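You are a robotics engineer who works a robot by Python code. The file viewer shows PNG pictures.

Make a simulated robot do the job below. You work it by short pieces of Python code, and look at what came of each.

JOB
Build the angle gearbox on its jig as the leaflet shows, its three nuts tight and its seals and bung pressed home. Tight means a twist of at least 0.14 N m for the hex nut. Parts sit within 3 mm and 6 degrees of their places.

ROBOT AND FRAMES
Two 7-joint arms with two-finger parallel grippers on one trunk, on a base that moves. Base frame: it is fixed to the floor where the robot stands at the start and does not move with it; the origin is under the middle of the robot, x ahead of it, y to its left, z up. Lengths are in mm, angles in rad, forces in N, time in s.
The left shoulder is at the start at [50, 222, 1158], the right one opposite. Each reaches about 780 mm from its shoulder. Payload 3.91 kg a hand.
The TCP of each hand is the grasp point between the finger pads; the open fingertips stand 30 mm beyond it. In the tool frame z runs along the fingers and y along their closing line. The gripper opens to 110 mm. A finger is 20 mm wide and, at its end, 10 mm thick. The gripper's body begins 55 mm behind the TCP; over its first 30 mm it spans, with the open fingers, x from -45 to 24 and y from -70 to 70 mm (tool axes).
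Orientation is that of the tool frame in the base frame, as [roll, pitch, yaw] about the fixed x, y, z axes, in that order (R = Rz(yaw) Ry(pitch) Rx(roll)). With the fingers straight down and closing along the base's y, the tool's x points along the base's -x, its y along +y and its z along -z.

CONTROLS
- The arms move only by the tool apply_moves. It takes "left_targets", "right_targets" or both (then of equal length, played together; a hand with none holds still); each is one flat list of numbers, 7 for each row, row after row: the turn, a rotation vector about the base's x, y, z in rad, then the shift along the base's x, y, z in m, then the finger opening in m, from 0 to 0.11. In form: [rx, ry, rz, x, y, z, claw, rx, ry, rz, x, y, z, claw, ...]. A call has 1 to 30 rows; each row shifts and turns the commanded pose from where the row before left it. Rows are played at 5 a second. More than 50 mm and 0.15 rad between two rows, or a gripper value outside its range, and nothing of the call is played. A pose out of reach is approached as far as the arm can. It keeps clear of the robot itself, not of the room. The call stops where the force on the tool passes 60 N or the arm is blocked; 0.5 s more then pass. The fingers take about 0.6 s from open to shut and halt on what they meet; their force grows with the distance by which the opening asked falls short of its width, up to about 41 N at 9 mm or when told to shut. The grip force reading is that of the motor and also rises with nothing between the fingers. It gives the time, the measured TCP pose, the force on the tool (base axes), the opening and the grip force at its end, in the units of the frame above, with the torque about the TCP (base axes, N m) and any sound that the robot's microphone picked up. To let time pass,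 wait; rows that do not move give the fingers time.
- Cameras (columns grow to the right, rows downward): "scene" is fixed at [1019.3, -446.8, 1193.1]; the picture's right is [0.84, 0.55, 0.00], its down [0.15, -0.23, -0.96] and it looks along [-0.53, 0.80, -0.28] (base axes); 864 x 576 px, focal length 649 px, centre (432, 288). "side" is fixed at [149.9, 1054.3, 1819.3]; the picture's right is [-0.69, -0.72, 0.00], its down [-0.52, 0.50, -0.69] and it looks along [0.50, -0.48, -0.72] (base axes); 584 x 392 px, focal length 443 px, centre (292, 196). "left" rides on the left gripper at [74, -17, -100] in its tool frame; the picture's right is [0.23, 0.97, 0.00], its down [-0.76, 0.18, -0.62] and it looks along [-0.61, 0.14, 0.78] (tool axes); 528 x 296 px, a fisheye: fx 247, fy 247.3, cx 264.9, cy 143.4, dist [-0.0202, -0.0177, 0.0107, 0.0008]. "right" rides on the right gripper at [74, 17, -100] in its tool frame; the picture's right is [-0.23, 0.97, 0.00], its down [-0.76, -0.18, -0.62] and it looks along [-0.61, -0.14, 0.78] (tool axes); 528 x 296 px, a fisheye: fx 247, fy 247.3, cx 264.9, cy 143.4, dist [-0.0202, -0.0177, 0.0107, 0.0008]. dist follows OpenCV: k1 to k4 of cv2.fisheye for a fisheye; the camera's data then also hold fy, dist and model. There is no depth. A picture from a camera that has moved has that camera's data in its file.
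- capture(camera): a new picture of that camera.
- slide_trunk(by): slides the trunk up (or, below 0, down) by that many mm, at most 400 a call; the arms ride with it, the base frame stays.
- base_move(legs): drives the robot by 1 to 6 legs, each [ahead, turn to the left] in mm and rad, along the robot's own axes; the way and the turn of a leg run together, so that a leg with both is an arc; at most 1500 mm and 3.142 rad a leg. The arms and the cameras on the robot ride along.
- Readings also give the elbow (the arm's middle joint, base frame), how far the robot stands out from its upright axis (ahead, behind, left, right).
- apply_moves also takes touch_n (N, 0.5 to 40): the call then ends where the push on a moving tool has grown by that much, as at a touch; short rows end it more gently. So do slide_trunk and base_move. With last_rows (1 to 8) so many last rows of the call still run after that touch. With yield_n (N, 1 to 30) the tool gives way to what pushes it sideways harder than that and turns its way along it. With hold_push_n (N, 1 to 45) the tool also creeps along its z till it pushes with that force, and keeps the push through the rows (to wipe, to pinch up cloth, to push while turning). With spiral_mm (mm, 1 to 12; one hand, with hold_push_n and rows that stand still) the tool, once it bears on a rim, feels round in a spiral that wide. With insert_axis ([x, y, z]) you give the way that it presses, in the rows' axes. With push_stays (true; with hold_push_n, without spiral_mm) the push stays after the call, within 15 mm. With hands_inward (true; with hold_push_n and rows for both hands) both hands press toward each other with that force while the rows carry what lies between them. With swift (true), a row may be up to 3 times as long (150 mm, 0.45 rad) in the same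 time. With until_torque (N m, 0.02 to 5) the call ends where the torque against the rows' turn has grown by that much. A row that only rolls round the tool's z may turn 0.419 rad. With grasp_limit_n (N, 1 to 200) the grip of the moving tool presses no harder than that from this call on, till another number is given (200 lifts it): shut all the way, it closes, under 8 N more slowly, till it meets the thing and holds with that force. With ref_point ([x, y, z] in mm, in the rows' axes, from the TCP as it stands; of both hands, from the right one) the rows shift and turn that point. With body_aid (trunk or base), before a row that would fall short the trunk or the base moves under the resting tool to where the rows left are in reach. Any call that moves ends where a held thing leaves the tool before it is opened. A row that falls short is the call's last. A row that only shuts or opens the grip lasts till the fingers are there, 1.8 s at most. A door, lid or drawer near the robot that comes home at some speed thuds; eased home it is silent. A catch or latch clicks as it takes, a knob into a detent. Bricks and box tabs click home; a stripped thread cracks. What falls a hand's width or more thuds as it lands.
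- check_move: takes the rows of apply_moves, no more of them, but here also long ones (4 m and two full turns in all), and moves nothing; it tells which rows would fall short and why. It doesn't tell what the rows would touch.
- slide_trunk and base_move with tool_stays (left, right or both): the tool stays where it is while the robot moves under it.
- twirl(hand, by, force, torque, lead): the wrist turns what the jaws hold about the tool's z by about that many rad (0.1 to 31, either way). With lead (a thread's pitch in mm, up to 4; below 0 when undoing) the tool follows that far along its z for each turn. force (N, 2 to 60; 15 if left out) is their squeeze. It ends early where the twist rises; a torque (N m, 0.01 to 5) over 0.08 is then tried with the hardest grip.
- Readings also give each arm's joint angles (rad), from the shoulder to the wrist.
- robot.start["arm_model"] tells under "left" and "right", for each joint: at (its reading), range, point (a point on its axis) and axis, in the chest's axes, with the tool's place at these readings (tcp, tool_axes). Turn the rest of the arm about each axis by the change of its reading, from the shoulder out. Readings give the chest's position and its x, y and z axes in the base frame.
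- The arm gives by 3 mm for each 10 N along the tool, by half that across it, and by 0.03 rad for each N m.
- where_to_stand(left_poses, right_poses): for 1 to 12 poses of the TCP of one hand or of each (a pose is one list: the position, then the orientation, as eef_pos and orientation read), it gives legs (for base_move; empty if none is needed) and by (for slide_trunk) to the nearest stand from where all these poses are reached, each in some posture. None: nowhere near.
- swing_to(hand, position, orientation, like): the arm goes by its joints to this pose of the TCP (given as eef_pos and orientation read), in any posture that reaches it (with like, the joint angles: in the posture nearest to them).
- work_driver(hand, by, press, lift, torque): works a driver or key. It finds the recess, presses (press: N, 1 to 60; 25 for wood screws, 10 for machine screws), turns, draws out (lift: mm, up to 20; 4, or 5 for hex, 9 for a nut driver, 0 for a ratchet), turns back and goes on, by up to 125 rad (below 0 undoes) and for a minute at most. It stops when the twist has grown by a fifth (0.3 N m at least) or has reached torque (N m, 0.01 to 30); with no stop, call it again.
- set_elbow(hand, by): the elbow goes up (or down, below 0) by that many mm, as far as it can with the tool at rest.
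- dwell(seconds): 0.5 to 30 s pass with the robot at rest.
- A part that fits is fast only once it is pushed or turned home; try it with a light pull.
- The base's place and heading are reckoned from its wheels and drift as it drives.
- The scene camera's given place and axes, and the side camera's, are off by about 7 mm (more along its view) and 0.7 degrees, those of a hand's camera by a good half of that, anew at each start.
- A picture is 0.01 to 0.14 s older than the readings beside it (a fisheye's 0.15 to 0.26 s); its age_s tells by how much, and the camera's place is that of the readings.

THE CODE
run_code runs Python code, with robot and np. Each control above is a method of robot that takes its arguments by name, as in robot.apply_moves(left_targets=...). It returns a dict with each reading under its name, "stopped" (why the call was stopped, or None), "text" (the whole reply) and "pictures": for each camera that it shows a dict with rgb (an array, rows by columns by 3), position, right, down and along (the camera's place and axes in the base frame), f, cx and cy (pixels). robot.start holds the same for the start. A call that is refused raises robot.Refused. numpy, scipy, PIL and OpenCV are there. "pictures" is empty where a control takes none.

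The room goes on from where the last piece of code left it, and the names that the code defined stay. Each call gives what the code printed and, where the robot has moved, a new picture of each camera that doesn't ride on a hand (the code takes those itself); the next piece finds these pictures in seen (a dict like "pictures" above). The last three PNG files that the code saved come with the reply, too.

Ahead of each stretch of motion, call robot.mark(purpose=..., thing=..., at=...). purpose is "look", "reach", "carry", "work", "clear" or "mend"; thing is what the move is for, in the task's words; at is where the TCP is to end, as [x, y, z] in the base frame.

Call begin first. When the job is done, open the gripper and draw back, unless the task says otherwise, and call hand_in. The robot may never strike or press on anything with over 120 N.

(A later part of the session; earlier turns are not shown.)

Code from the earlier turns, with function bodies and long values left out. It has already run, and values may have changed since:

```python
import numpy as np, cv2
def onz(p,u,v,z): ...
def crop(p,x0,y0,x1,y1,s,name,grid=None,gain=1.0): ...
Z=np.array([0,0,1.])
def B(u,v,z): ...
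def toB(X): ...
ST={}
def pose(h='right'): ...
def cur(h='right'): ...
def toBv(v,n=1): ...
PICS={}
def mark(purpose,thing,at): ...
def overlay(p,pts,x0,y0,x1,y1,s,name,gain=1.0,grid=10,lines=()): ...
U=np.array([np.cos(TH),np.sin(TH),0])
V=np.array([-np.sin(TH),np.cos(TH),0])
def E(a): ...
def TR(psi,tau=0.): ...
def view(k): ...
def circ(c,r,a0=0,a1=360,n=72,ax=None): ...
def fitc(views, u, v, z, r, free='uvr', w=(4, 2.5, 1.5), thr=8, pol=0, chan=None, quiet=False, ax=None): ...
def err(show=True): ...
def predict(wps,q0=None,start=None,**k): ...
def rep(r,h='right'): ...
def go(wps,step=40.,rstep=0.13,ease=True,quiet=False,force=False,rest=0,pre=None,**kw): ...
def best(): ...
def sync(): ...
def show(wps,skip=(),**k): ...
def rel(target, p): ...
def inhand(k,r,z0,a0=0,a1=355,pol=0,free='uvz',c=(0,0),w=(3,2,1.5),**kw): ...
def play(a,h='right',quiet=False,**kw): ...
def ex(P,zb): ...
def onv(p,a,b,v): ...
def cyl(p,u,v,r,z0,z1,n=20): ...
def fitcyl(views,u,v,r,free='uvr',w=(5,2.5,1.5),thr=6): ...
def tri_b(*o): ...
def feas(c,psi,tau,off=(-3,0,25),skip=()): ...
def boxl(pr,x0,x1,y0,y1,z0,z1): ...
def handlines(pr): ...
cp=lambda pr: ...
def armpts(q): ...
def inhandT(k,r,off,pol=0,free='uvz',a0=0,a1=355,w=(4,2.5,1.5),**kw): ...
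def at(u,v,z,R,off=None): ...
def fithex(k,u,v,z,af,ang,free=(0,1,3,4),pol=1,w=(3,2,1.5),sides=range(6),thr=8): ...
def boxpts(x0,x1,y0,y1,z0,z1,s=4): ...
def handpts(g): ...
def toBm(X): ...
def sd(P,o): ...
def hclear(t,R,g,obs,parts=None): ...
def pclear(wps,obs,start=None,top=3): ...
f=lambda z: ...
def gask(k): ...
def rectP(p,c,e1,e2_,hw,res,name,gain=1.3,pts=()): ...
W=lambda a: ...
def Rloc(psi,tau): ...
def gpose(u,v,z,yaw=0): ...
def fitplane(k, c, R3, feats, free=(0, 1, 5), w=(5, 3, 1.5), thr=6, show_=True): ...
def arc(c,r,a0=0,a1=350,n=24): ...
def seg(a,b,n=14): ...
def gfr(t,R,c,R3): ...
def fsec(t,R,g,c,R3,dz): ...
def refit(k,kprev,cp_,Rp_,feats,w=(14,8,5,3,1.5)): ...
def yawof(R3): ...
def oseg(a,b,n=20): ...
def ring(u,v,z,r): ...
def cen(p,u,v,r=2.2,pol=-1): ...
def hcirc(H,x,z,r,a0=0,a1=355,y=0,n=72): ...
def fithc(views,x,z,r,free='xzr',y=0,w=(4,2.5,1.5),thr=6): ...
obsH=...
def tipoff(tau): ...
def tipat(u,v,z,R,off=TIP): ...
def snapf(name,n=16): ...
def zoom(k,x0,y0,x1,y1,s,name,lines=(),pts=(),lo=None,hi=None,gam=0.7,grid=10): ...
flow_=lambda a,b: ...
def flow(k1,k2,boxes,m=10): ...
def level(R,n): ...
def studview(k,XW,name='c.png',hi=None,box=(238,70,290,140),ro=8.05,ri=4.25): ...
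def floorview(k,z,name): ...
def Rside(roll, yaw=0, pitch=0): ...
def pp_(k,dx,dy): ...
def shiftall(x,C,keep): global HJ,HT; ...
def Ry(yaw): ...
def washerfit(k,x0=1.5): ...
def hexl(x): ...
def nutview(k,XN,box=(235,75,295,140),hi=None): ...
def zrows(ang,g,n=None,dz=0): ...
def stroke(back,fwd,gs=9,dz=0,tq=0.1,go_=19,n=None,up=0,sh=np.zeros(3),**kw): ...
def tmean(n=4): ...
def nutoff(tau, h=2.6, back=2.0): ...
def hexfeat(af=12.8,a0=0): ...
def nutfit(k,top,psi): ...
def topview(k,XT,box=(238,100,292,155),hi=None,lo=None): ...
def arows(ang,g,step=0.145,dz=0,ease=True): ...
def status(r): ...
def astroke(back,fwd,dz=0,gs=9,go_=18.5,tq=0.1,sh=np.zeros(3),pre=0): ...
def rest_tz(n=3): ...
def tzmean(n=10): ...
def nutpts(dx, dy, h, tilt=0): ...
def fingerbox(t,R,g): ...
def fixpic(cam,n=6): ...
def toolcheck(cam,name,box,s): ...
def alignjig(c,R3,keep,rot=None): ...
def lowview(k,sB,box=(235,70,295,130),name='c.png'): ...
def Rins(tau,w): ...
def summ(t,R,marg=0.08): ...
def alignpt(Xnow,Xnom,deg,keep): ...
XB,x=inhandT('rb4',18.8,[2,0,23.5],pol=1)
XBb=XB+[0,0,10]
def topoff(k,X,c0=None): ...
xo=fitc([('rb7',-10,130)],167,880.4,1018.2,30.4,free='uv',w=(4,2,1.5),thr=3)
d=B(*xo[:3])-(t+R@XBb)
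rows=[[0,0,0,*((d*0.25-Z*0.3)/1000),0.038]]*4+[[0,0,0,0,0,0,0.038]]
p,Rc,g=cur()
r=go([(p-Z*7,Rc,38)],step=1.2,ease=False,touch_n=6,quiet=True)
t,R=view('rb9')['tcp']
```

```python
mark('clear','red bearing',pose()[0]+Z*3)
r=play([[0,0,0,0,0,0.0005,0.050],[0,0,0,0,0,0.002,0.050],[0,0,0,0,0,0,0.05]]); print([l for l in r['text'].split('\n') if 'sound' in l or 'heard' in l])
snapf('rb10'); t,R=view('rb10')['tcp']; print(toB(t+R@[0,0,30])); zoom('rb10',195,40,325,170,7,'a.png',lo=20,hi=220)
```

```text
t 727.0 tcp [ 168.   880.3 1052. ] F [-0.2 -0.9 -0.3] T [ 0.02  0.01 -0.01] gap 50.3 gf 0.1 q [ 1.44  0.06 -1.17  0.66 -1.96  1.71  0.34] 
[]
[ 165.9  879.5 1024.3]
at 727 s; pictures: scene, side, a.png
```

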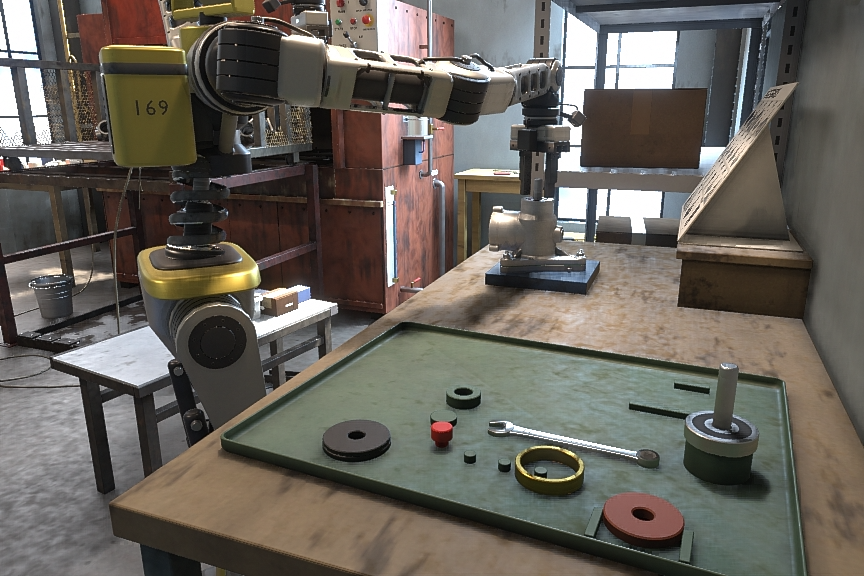

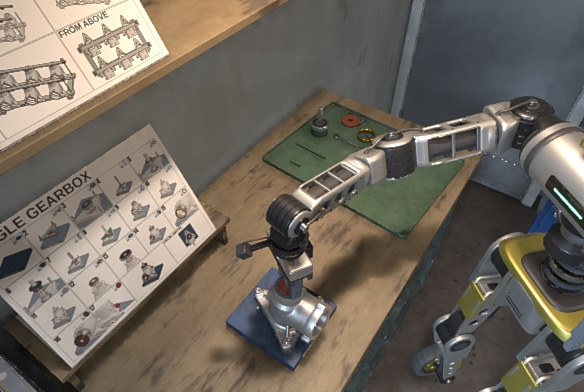

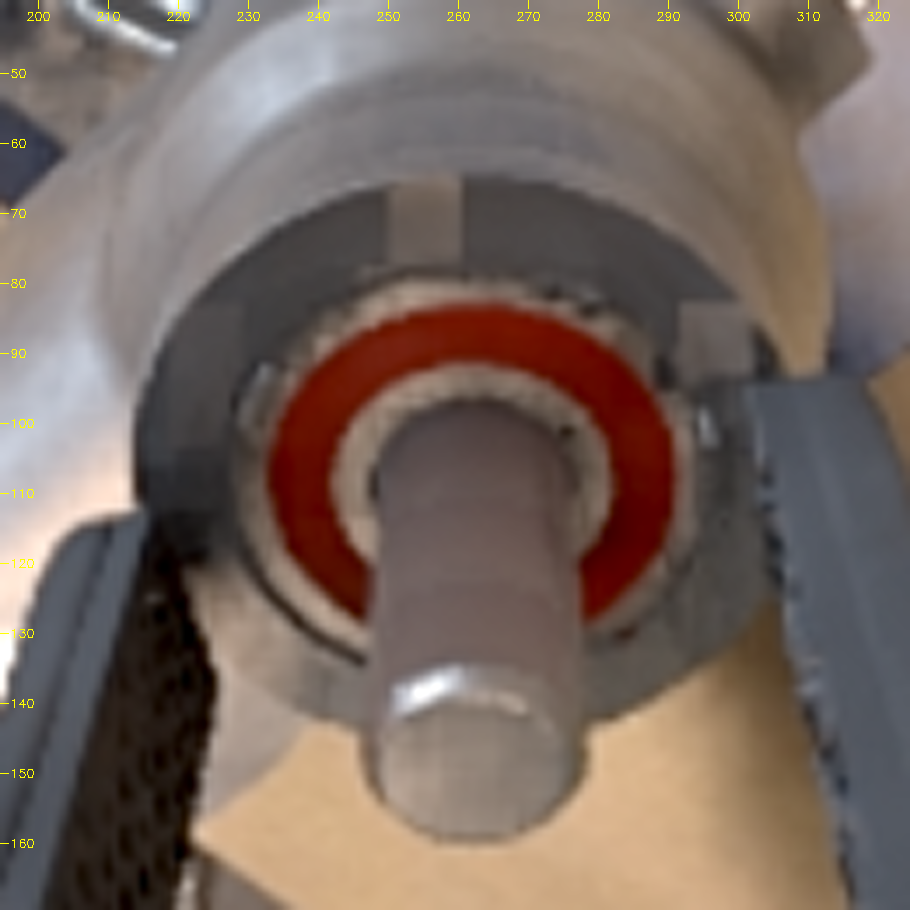

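```python
xo=fitc([('rb10',-20,140),('rb10',190,215),('rb10',265,300)],167,880.4,1018.2,30.4,free='uvz',w=(4,2,1.5),thr=3)
xr=fitc([('rb10',-70,190)],xo[0],xo[1],xo[2],18.8,free='zr',pol=1,w=(3,2,1.5))
xr2=fitc([('rb10',-70,190)],xo[0],xo[1],xo[2],18.8,free='uvz',pol=1,w=(3,2,1.5))
xt=fitc([('rb10',150,330)],xo[0],xo[1],1056,8.3,free='zr',w=(3,2,1.5))
zoom('rb10',195,40,325,170,7,'a.png',lo=20,hi=220,lines=[circ(B(*xo[:3]),30.4),circ(B(*xo[:3]),22.2),circ(B(*xr[:3]),xr[3])])
```

```text
{'u': 166.62, 'v': 880.72, 'z': 1018.63, 'r': 30.4} n 205 med 0.18 inl 0.9
{'u': 166.62, 'v': 880.72, 'z': 1017.64, 'r': 18.31} n 71 med 0.45 inl 0.62
{'u': 166.07, 'v': 879.41, 'z': 1015.89, 'r': 18.8} n 72 med 0.16 inl 1.0
{'u': 166.62, 'v': 880.72, 'z': 1054.99, 'r': 9.27} n 56 med 0.12 inl 0.84
at 727 s; pictures: a.png
```

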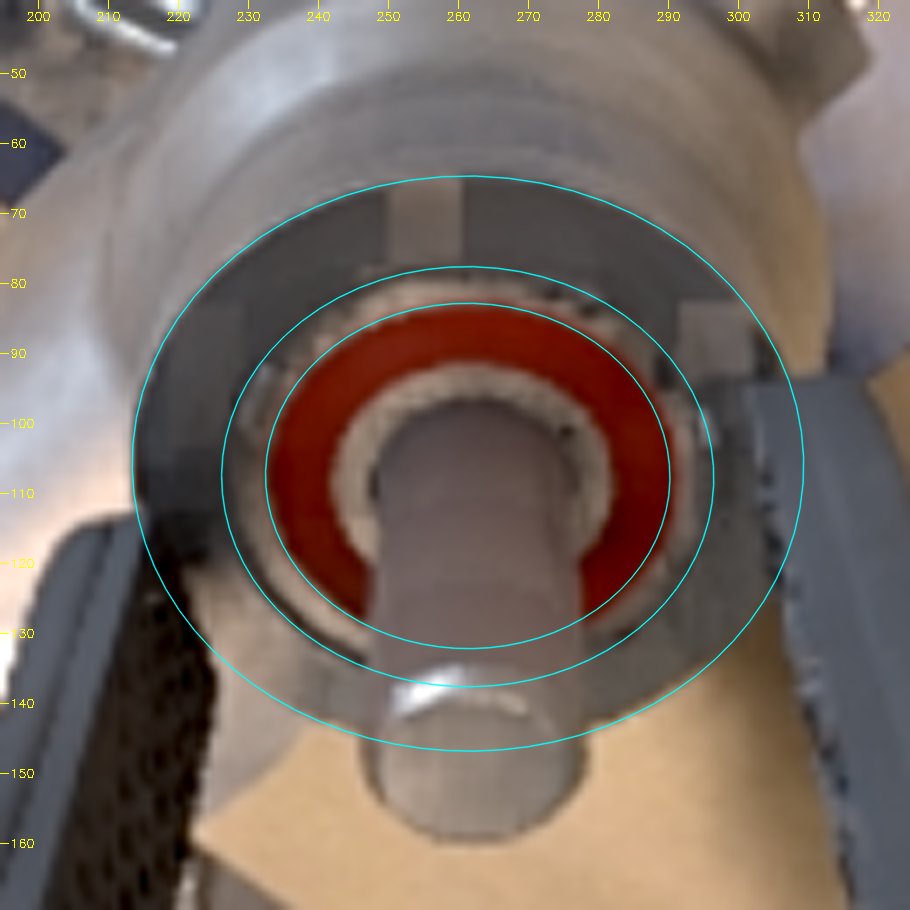

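```python
HC=B(167.0,880.7,1018.2)
Sn=fixpic('S0',10); PICS['s_727']=dict(rgb=Sn['rgb'])
crop(Sn,305,405,465,475,10,'a.png') if False else None
overlay(Sn,[],305,405,465,475,10,'a.png',grid=10)
overlay(Sn,[],500,435,710,565,8,'b.png',grid=10)
overlay(Sn,[],670,355,775,495,8,'c.png',grid=10)
```

```text
at 727 s; pictures: a.png, b.png, c.png
```

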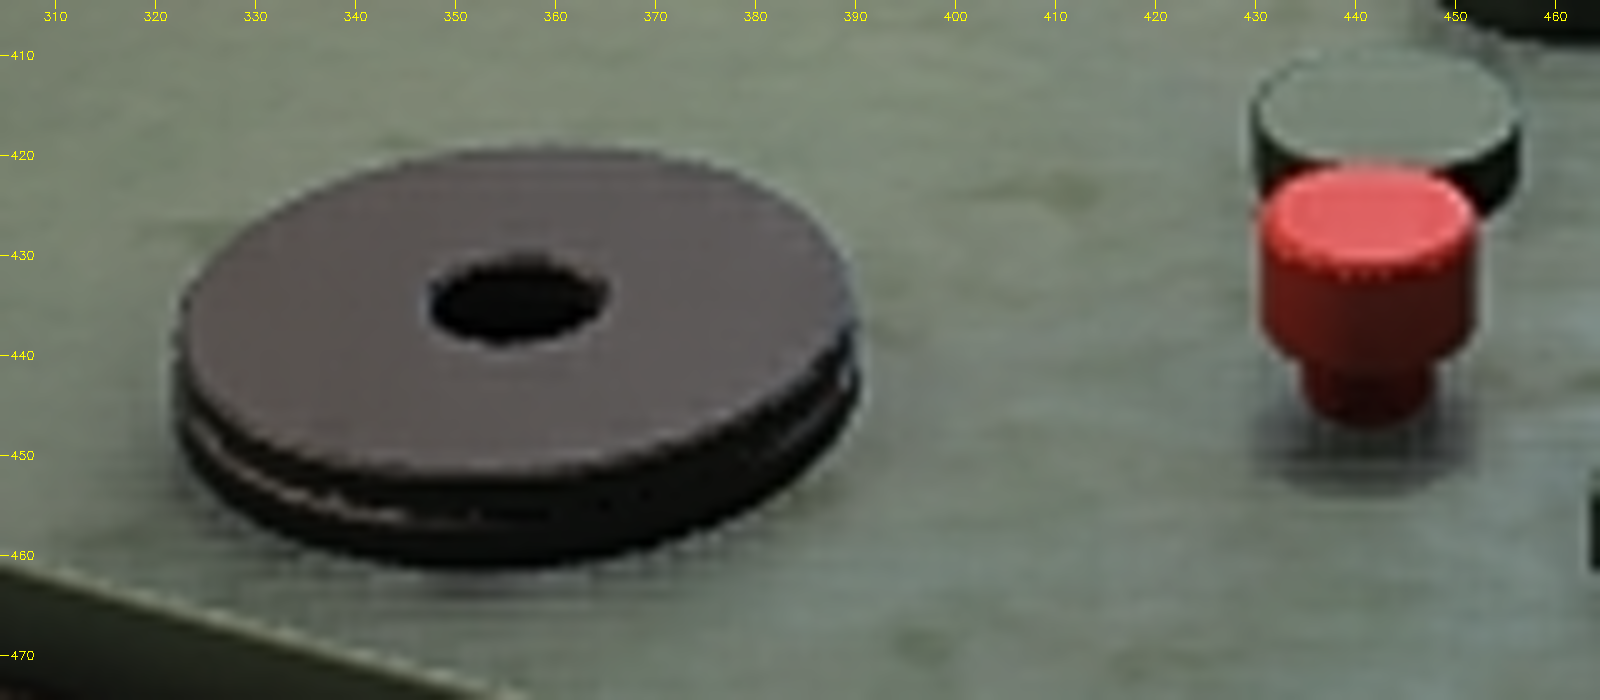

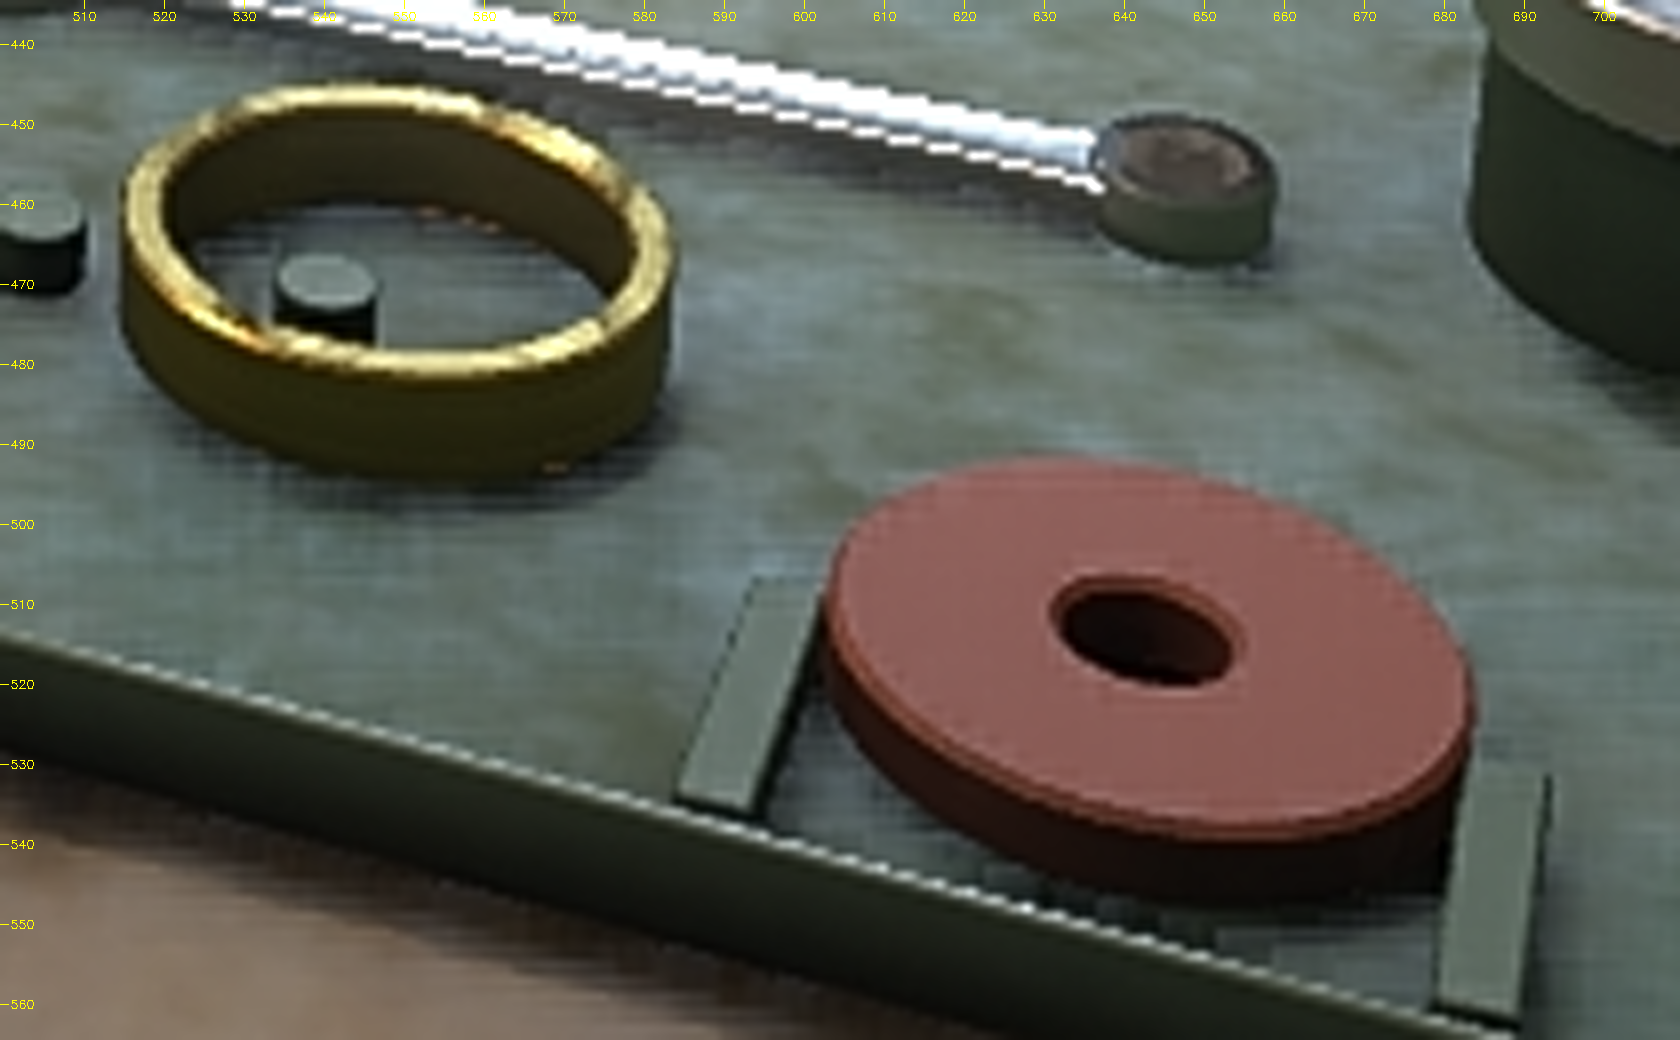

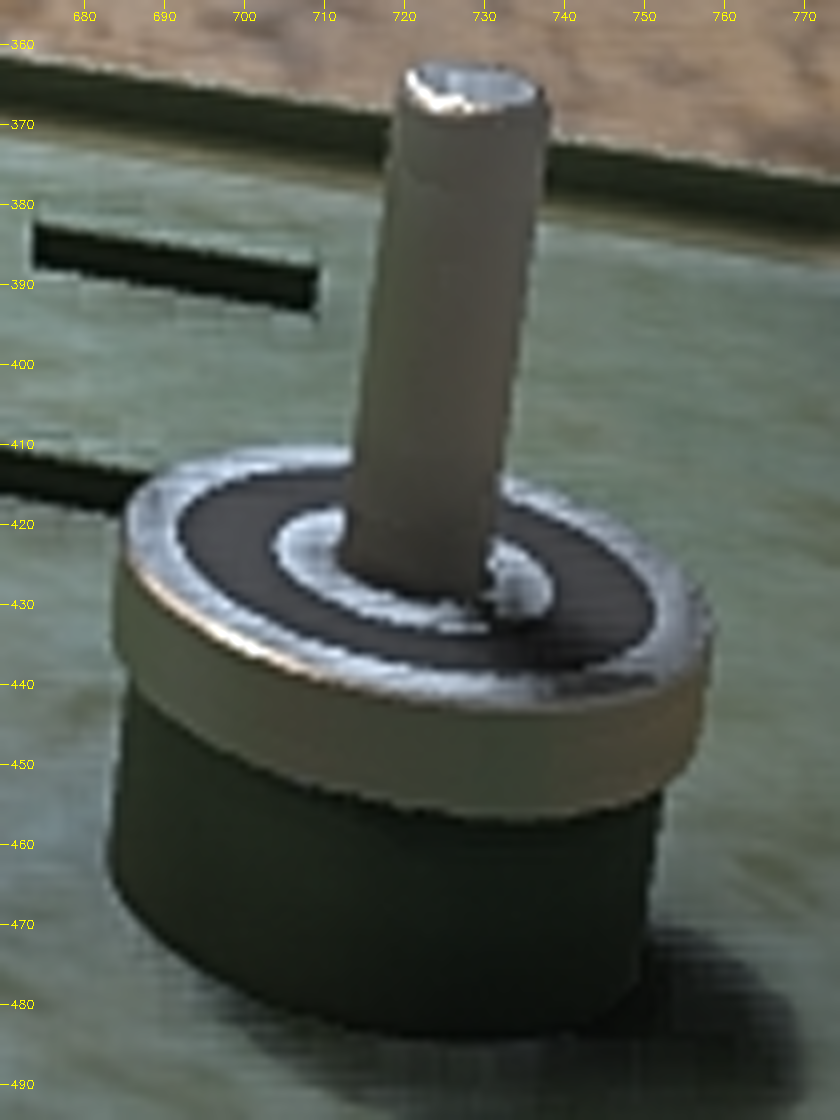

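```python
sync(); p,R,g=cur(); Rs=TR(60,0); hov=B(148.4,162.4,925)
wps=[(p+Z*30,R,56),(p+Z*50-V*25+U*8,TR(60,4),62),(B(230,690,1075),TR(60,10),75),(B(260,420,990),TR(60,3),82),(B(185,210,940),Rs,82),(hov,Rs,82)]
show(wps); pclear(wps,obsH); a,Q,worst,cl,pp=predict(wps); print(Q[::3].round(2))
print([toB(onz(view('rb1'),u_,v_,872)) for u_,v_ in[(371,2),(355,60),(338,112)]])
mark('reach','black seal',hov)
r=go(wps,rest=2); err(); snapf('bs1')
xs=fitc(['bs1'],148.4,162.4,874,33,free='uvr'); xh=fitc(['bs1'],xs[0],xs[1],874,9,free='uvr',pol=1)
zoom('bs1',150,10,380,190,6,'a.png',lines=[circ(B(*xs[:3]),xs[3]),circ(B(*xh[:3]),xh[3]),circ(B(xs[0],xs[1],864),xs[3])],lo=0,hi=220)
```

```text
rows 21 worst 0.1 arm clear (120, 'jshaft') qend [ 0.76  2.24 -1.88  1.99 -1.35  0.51 -0.67] margin [1.49 0.32 0.68 0.49 0.91 0.21 2.33] maxwd 568 elbow z 1181
   hand clear (7, 'jshaft')
[(12.2, 'f+', 'neck', [167.0, 880.0, 1061.0]), (12.4, 'f-', 'neck', [167.0, 880.0, 1061.0]), (12.5, 'f+', 'shaft', [167.0, 880.0, 1061.0])]
[[ 1.48  0.05 -1.16  0.65 -1.95  1.75  0.34]
 [ 1.35  0.53 -1.08  1.37 -1.91  1.8   0.53]
 [ 1.17  0.94 -0.99  1.75 -1.84  1.71  0.49]
 [ 0.97  1.33 -0.96  1.92 -1.73  1.53  0.34]
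 [ 0.78  1.69 -1.06  1.96 -1.6   1.23  0.1 ]
 [ 0.71  1.99 -1.32  2.   -1.48  0.9  -0.18]
 [ 0.71  2.18 -1.68  2.01 -1.4   0.63 -0.5 ]]
[array([142.5,  98.3, 872. ]), array([ 98. , 100.3, 872. ]), array([ 53.4, 102.4, 872. ])]
t 732.0 tcp [148.9 163.6 924.9] F [ 1.  -0.5  0.7] T [-0.   -0.01  0.02] gap 81.7 gf 0.1 q [ 0.78  2.25 -1.88  2.   -1.38  0.53 -0.65] 
meas [147.2 162.3 923.9] [59.86  0.15  0.08] err [-1.2 -0.1 -1.1] [ 0.0017 -0.0025 -0.0024]
{'u': 148.89, 'v': 162.22, 'z': 874.0, 'r': 33.31} n 49 med 0.31 inl 0.73
{'u': 149.17, 'v': 162.41, 'z': 874.0, 'r': 9.47} n 67 med 0.26 inl 0.75
at 732 s; pictures: scene, side, a.png
```

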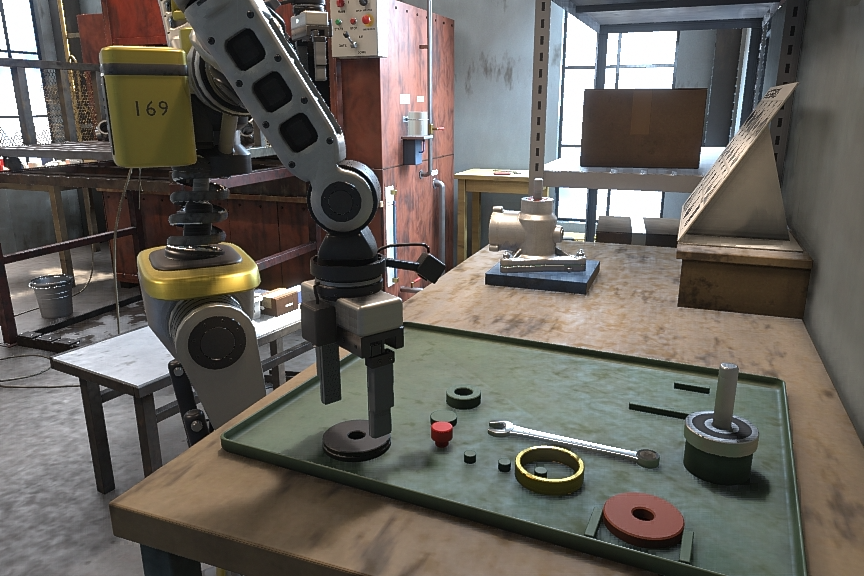

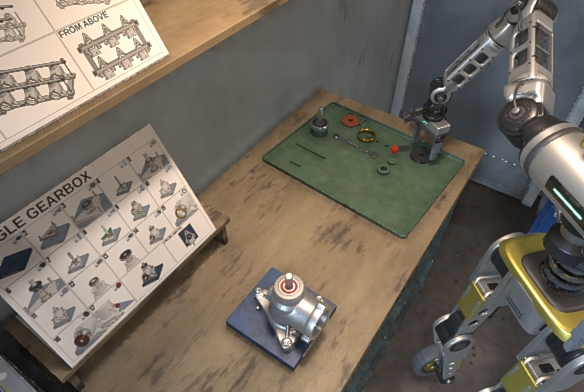

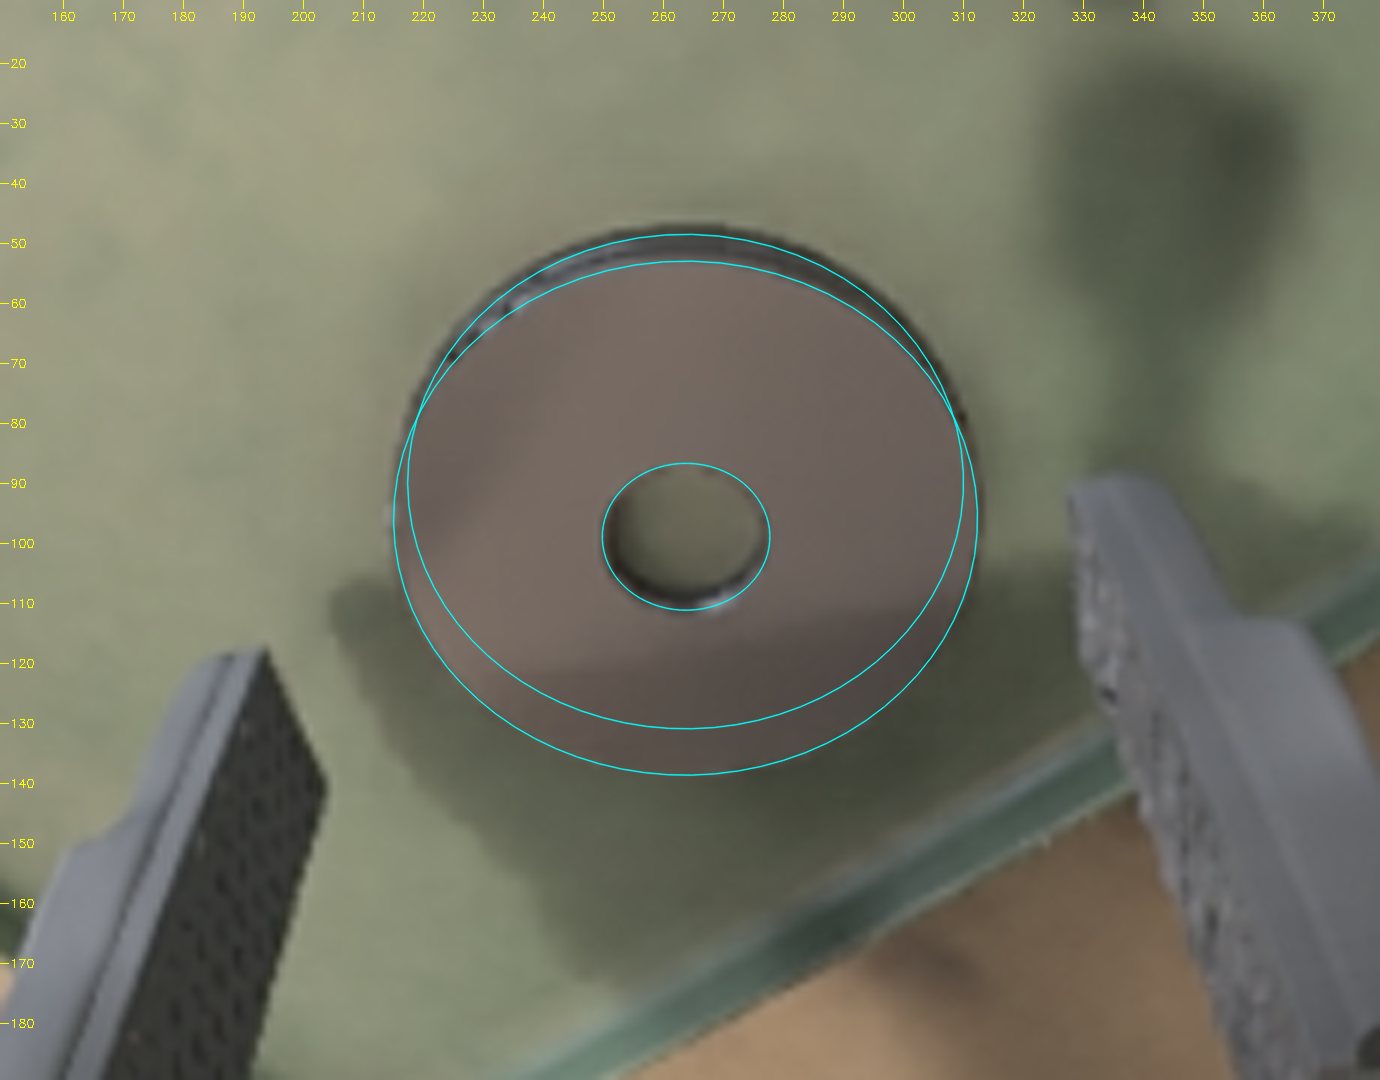

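```python
sync(); tg=B(149.2,162.4,896.3); mark('reach','black seal',tg)
r=go([(tg+Z*10,Rs,80),(tg,Rs,78)],step=11,rest=2); err(); snapf('bs2')
xh=fitc(['bs2'],149,162.3,874,9.4,free='uvr',pol=1); t,R=view('bs2')['tcp']; print('in tool',(R.T@(B(*xh[:3])-t)).round(1))
zoom('bs2',160,40,370,190,6,'a.png',lines=[circ(B(*xh[:3]),33.3),circ(B(*xh[:3]),xh[3]),circ(B(xh[0],xh[1],864),34)],lo=0,hi=220)
```

```text
t 733.0 tcp [149.6 162.3 896.8] F [-0.4 -0.  -0.2] T [ 0.02 -0.03  0.03] gap 78.4 gf 0.1 q [ 0.78  2.16 -1.95  1.94 -1.41  0.46 -0.61] 
meas [148.9 161.4 897.6] [59.82  0.06  0.12] err [-0.3 -1.   1.3] [-0.0002 -0.0024 -0.0032]
{'u': 149.37, 'v': 162.19, 'z': 874.0, 'r': 9.28} n 63 med 0.33 inl 0.68
in tool [ 0.9 -0.  23.6]
at 733 s; pictures: scene, side, a.png
```

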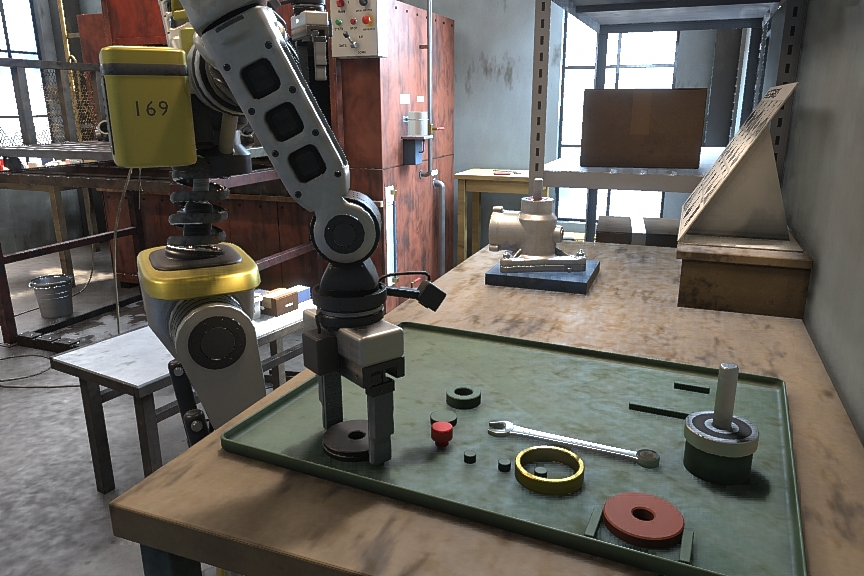

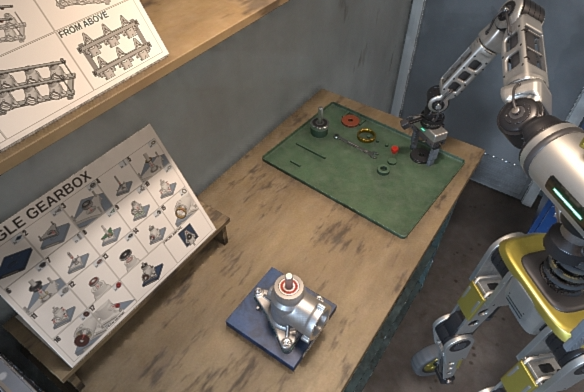

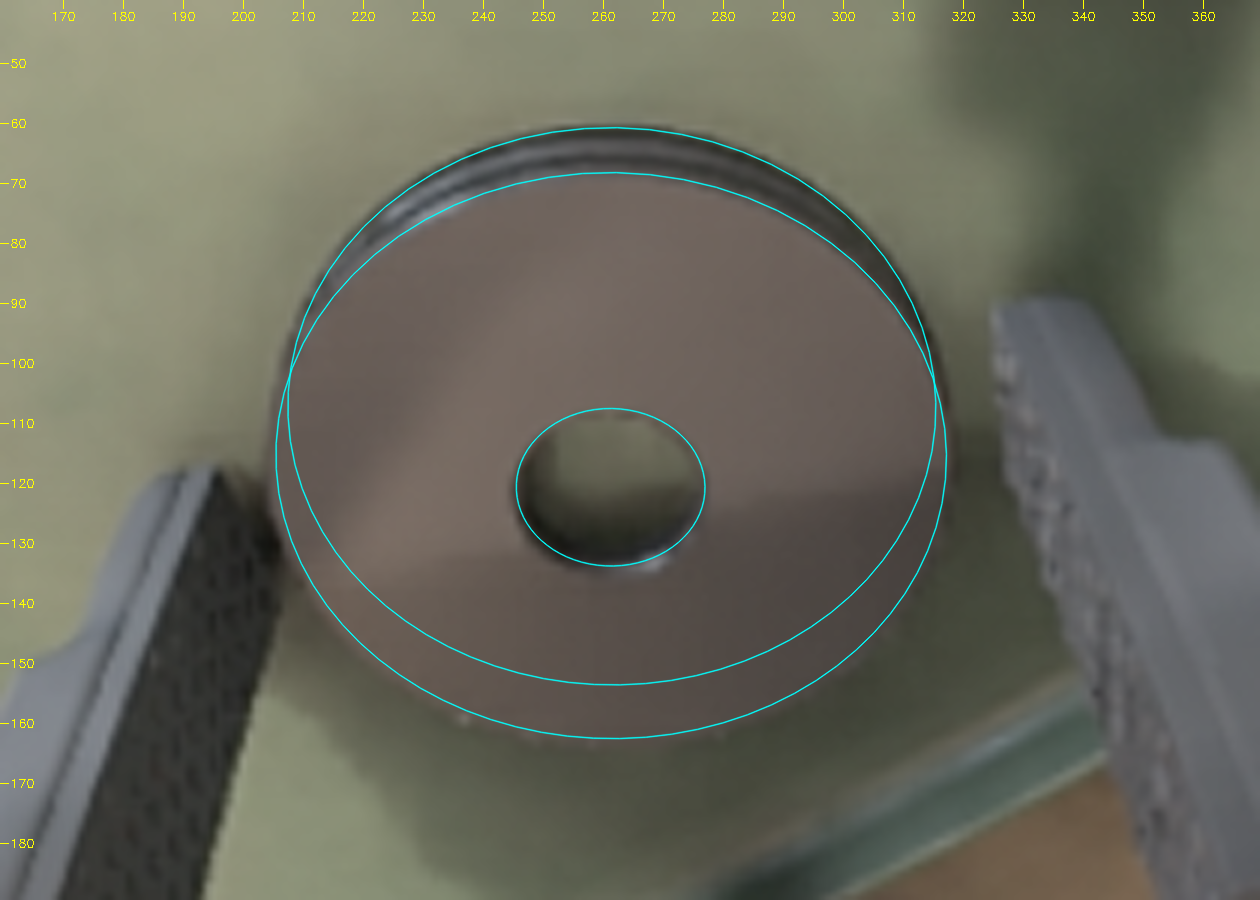

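```python
r=play([[0,0,0,*((E(60)*0.6-Z*1.3)/1000),0.072],[0,0,0,0,0,0,0.061]]); 
if 64<ST['right_finger_gap']<70:
    p,R,g=cur(); hov=HC+Z*(1056+9-1018.2)+Z*32-E(60)*0.5
    wps=[(p+Z*22+U*3,R,61),(B(200,230,950),Rs,61),(B(260,420,990),TR(60,3),61),(B(235,690,1065),TR(60,10),61),(B(190,820,1108),TR(60,8),61),(hov,Rs,61)]
    show(wps); pclear(wps,obsH)
    mark('carry','black seal',hov)
    r=go(wps,rest=3); err(); snapf('bs3')
    XS,x=inhandT('bs3',9.35,[0.3,0,22.3],pol=0,free='uv',w=(2,1.5))
    zoom('bs3',160,0,370,190,6,'a.png',lines=[circ(B(*x[:3]),33.3),circ(B(*x[:3]),9.35),circ(HC,30.4),circ(HC+Z*37.8,8.5)],lo=0,hi=220)
```

```text
t 734.1 tcp [148.6 163.3 894.5] F [-1.2 -0.4 -0.3] T [0.02 0.01 0.03] gap 67.7 gf 24.9 q [ 0.78  2.15 -1.95  1.95 -1.42  0.45 -0.6 ] 
rows 22 worst 0.3 arm clear (126, 'tray') qend [ 1.49  0.04 -1.07  0.65 -2.03  1.8   0.34] margin [1.47 0.34 0.67 0.5  0.84 0.17 2.35] maxwd 568 elbow z 1162
   hand clear (19, 'jshaft')
[(20.0, 'f+', 'shaft', [167.0, 880.0, 1097.0]), (20.1, 'f-', 'shaft', [177.0, 854.0, 1104.0]), (48.8, 'f+', 'neck', [167.0, 880.0, 1097.0])]
t 739.2 tcp [ 163.4  883.4 1096.8] F [ 0.8 -0.7 -0.1] T [ 0.01  0.02 -0.01] gap 67.7 gf 24.5 q [ 1.51  0.05 -1.14  0.67 -1.95  1.78  0.36] 
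meas [ 162.1  882.7 1096.2] [60.24  0.52  0.07] err [-4.6  2.4 -0.8] [ 0.0072 -0.0056  0.0042]
{'u': 161.82, 'v': 882.52, 'z': 1073.92, 'r': 9.35} n 45 med 0.31 inl 0.78
   in tool [-0.49 -0.22 22.29]
at 739 s; pictures: scene, side, a.png
```

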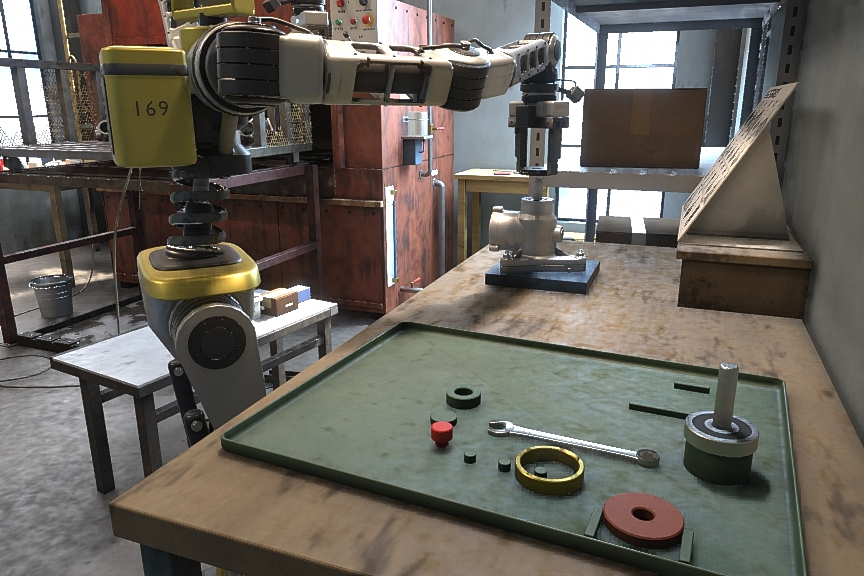

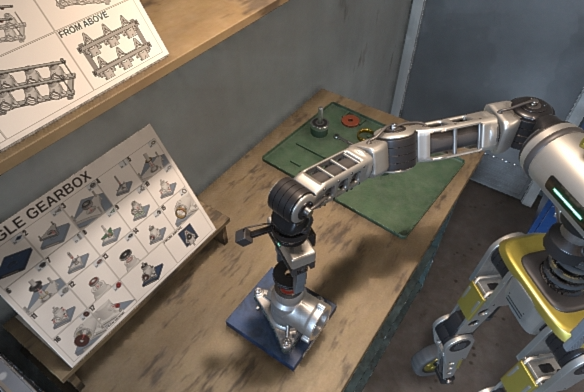

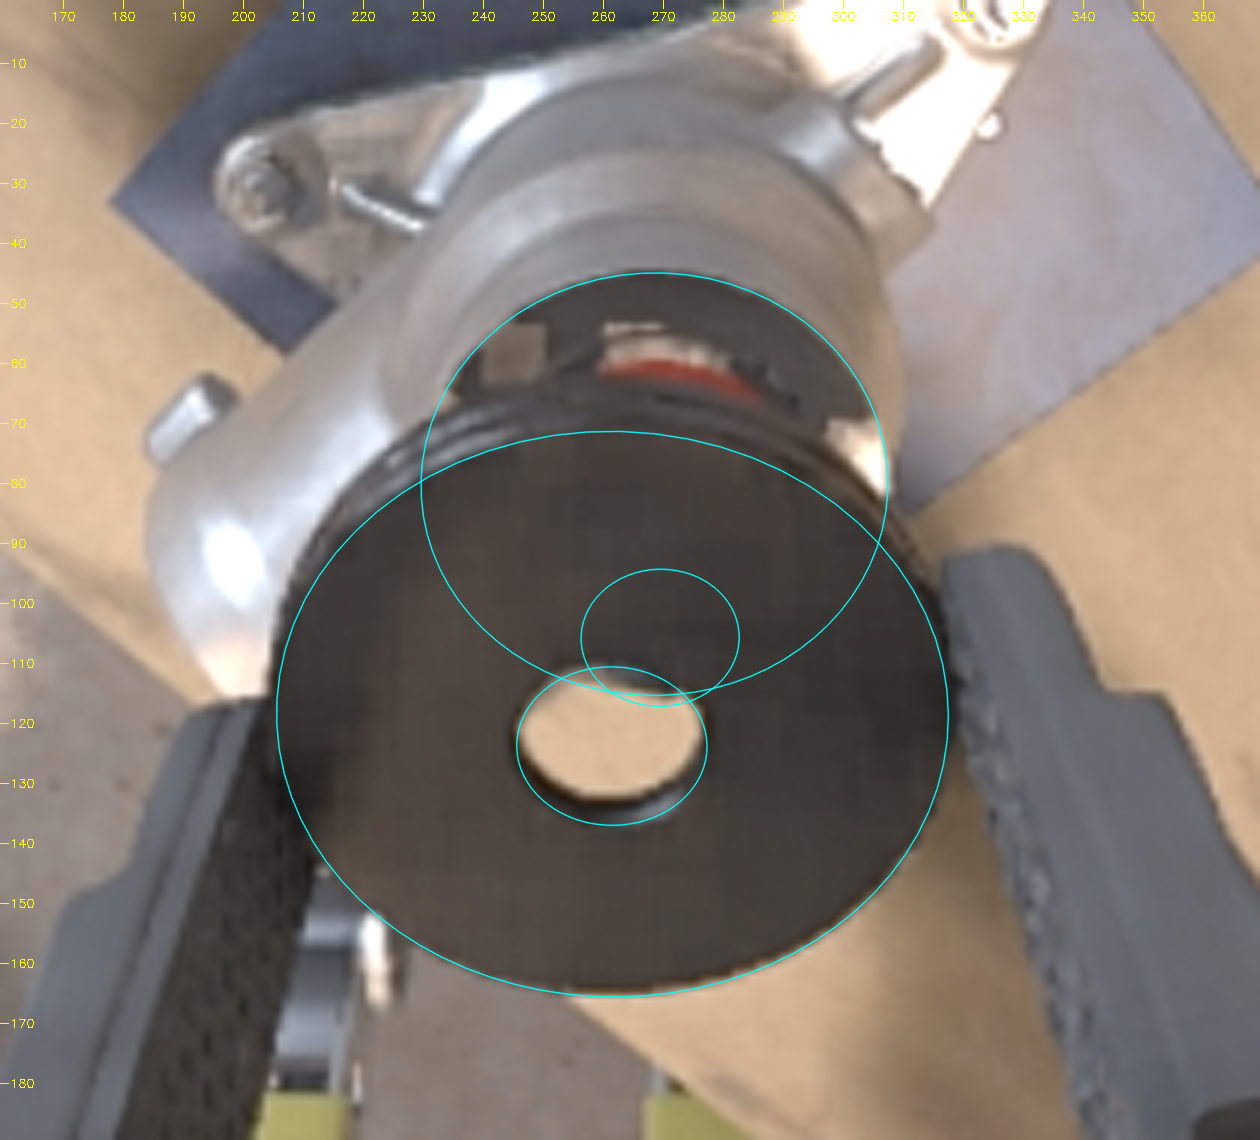

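```python
XS=np.array([0,-0.4,22.3]); xo=fitc([('bs3',10,110)],167,880.7,1018.2,30.4,free='uv',w=(3,2,1.5),thr=3)
sync(); tg=B(xo[0],xo[1],1062.5)-Rs@XS; p,R,g=cur(); print(toBv(tg-p))
r=go([(tg+Z*5,Rs,61),(tg,Rs,61)],step=4,rest=3); err(); snapf('bs4'); t,R=view('bs4')['tcp']; cs=t+R@XS
xo=fitc([('bs4',15,105)],xo[0],xo[1],1018.2,30.4,free='uv',w=(3,2,1.5),thr=3); print('bore minus cap',toBv(B(*xo[:3])-cs),(R.T@(B(*xo[:3])-cs)).round(1))
zoom('bs4',235,100,290,145,16,'a.png',lines=[circ(cs,9.35),circ(np.r_[cs[:2],1055],8.7)],lo=0,hi=200)
```

```text
{'u': 167.17, 'v': 880.83, 'z': 1018.2, 'r': 30.4} n 71 med 0.12 inl 0.99
[  4.4  -2.5 -11.6]
t 740.7 tcp [ 168.8  877.4 1085.9] F [-0.5 -0.3 -0.6] T [-0.02  0.01 -0.02] gap 67.7 gf 24.6 q [ 1.49  0.07 -1.14  0.68 -1.95  1.77  0.36] 
meas [ 168.5  876.2 1087.4] [59.73 -0.14  0.12] err [ 0.9 -4.4  2.6] [-0.0032 -0.0006 -0.0047]
{'u': 167.13, 'v': 879.59, 'z': 1018.2, 'r': 30.4} n 72 med 0.16 inl 0.99
bore minus cap [ -1.    3.3 -46.9] [ 2.4 -2.6 46.9]
at 741 s; pictures: scene, side, a.png
```

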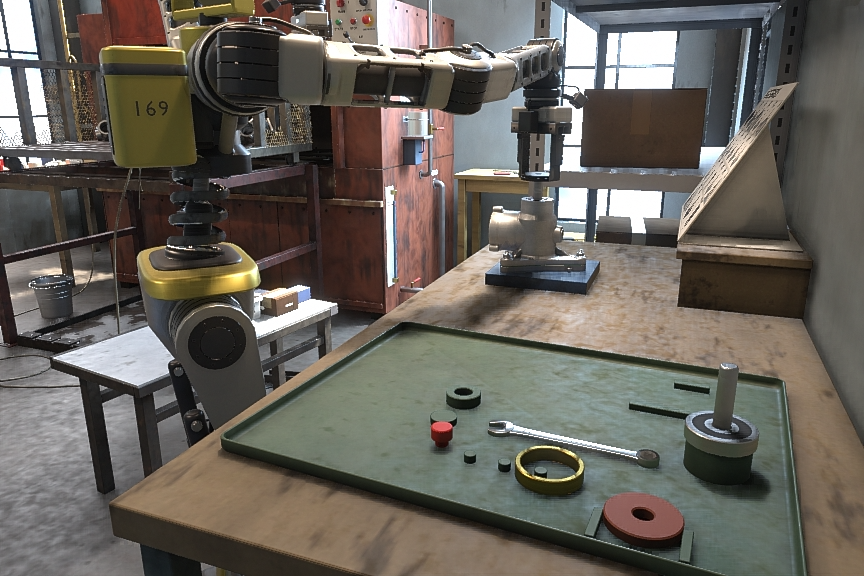

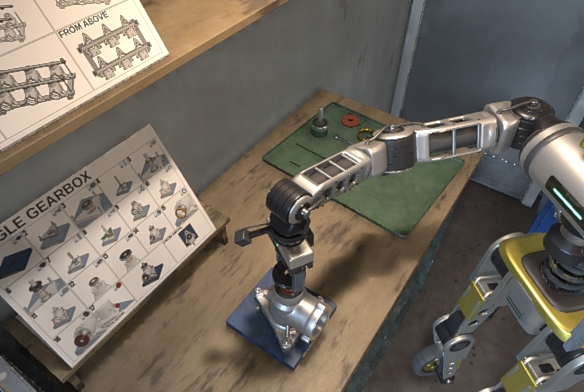

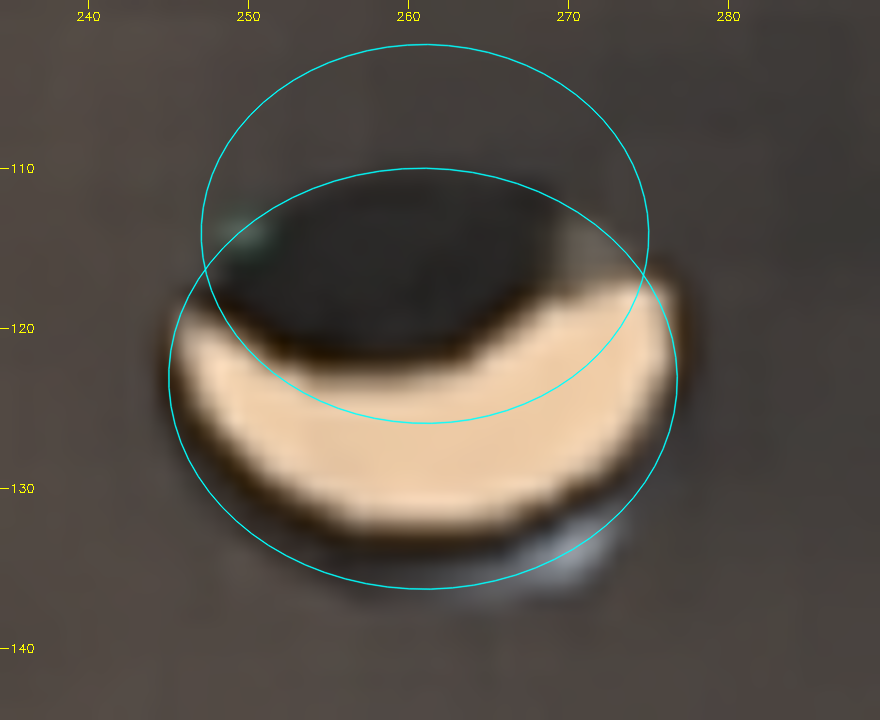

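```python
p,Rc,g=cur(); d=R@np.array([2.1,-2.2,0])*0.75
r=go([(p+d-Z*1.5,Rc,61)],step=1.7,ease=False,rest=2,quiet=True); err(); snapf('bs5'); t,R=view('bs5')['tcp']; cs=t+R@XS
xo=fitc([('bs5',15,105)],xo[0],xo[1],1018.2,30.4,free='uv',w=(3,2,1.5),thr=3); dd=B(*xo[:3])-cs; print('bore minus cap',toBv(dd),(R.T@dd).round(1))
zoom('bs5',235,100,290,145,16,'a.png',lines=[circ(cs,9.35),circ(np.r_[cs[:2],1055],8.7)],lo=0,hi=200)
dd[2]=0
if np.linalg.norm(dd)<1.6:
    p,Rc,g=cur(); r=go([(p+dd*0.5-Z*3,Rc,61),(p+dd*0.5-Z*12,Rc,61)],step=2,ease=False,touch_n=4); err()
```

```text
meas [ 168.8  879.3 1085.1] [59.86 -0.12  0.11] err [ 1.9 -3.5  1.8] [-0.0027 -0.0007 -0.0024]
{'u': 167.39, 'v': 880.56, 'z': 1018.2, 'r': 30.4} n 72 med 0.13 inl 0.99
bore minus cap [ -1.1   1.1 -44.6] [ 0.5 -1.6 44.6]
t 743.6 tcp [ 167.8  878.8 1071.6] F [ 0.3  0.7 -0.2] T [-0.01  0.01 -0.02] gap 67.7 gf 24.5 q [ 1.47  0.06 -1.15  0.67 -1.96  1.74  0.36] 
meas [ 167.9  879.5 1073.4] [59.81 -0.3   0.09] err [ 1.6 -3.8  2.1] [-0.0053  0.0013 -0.0034]
at 744 s; pictures: scene, side, a.png
```

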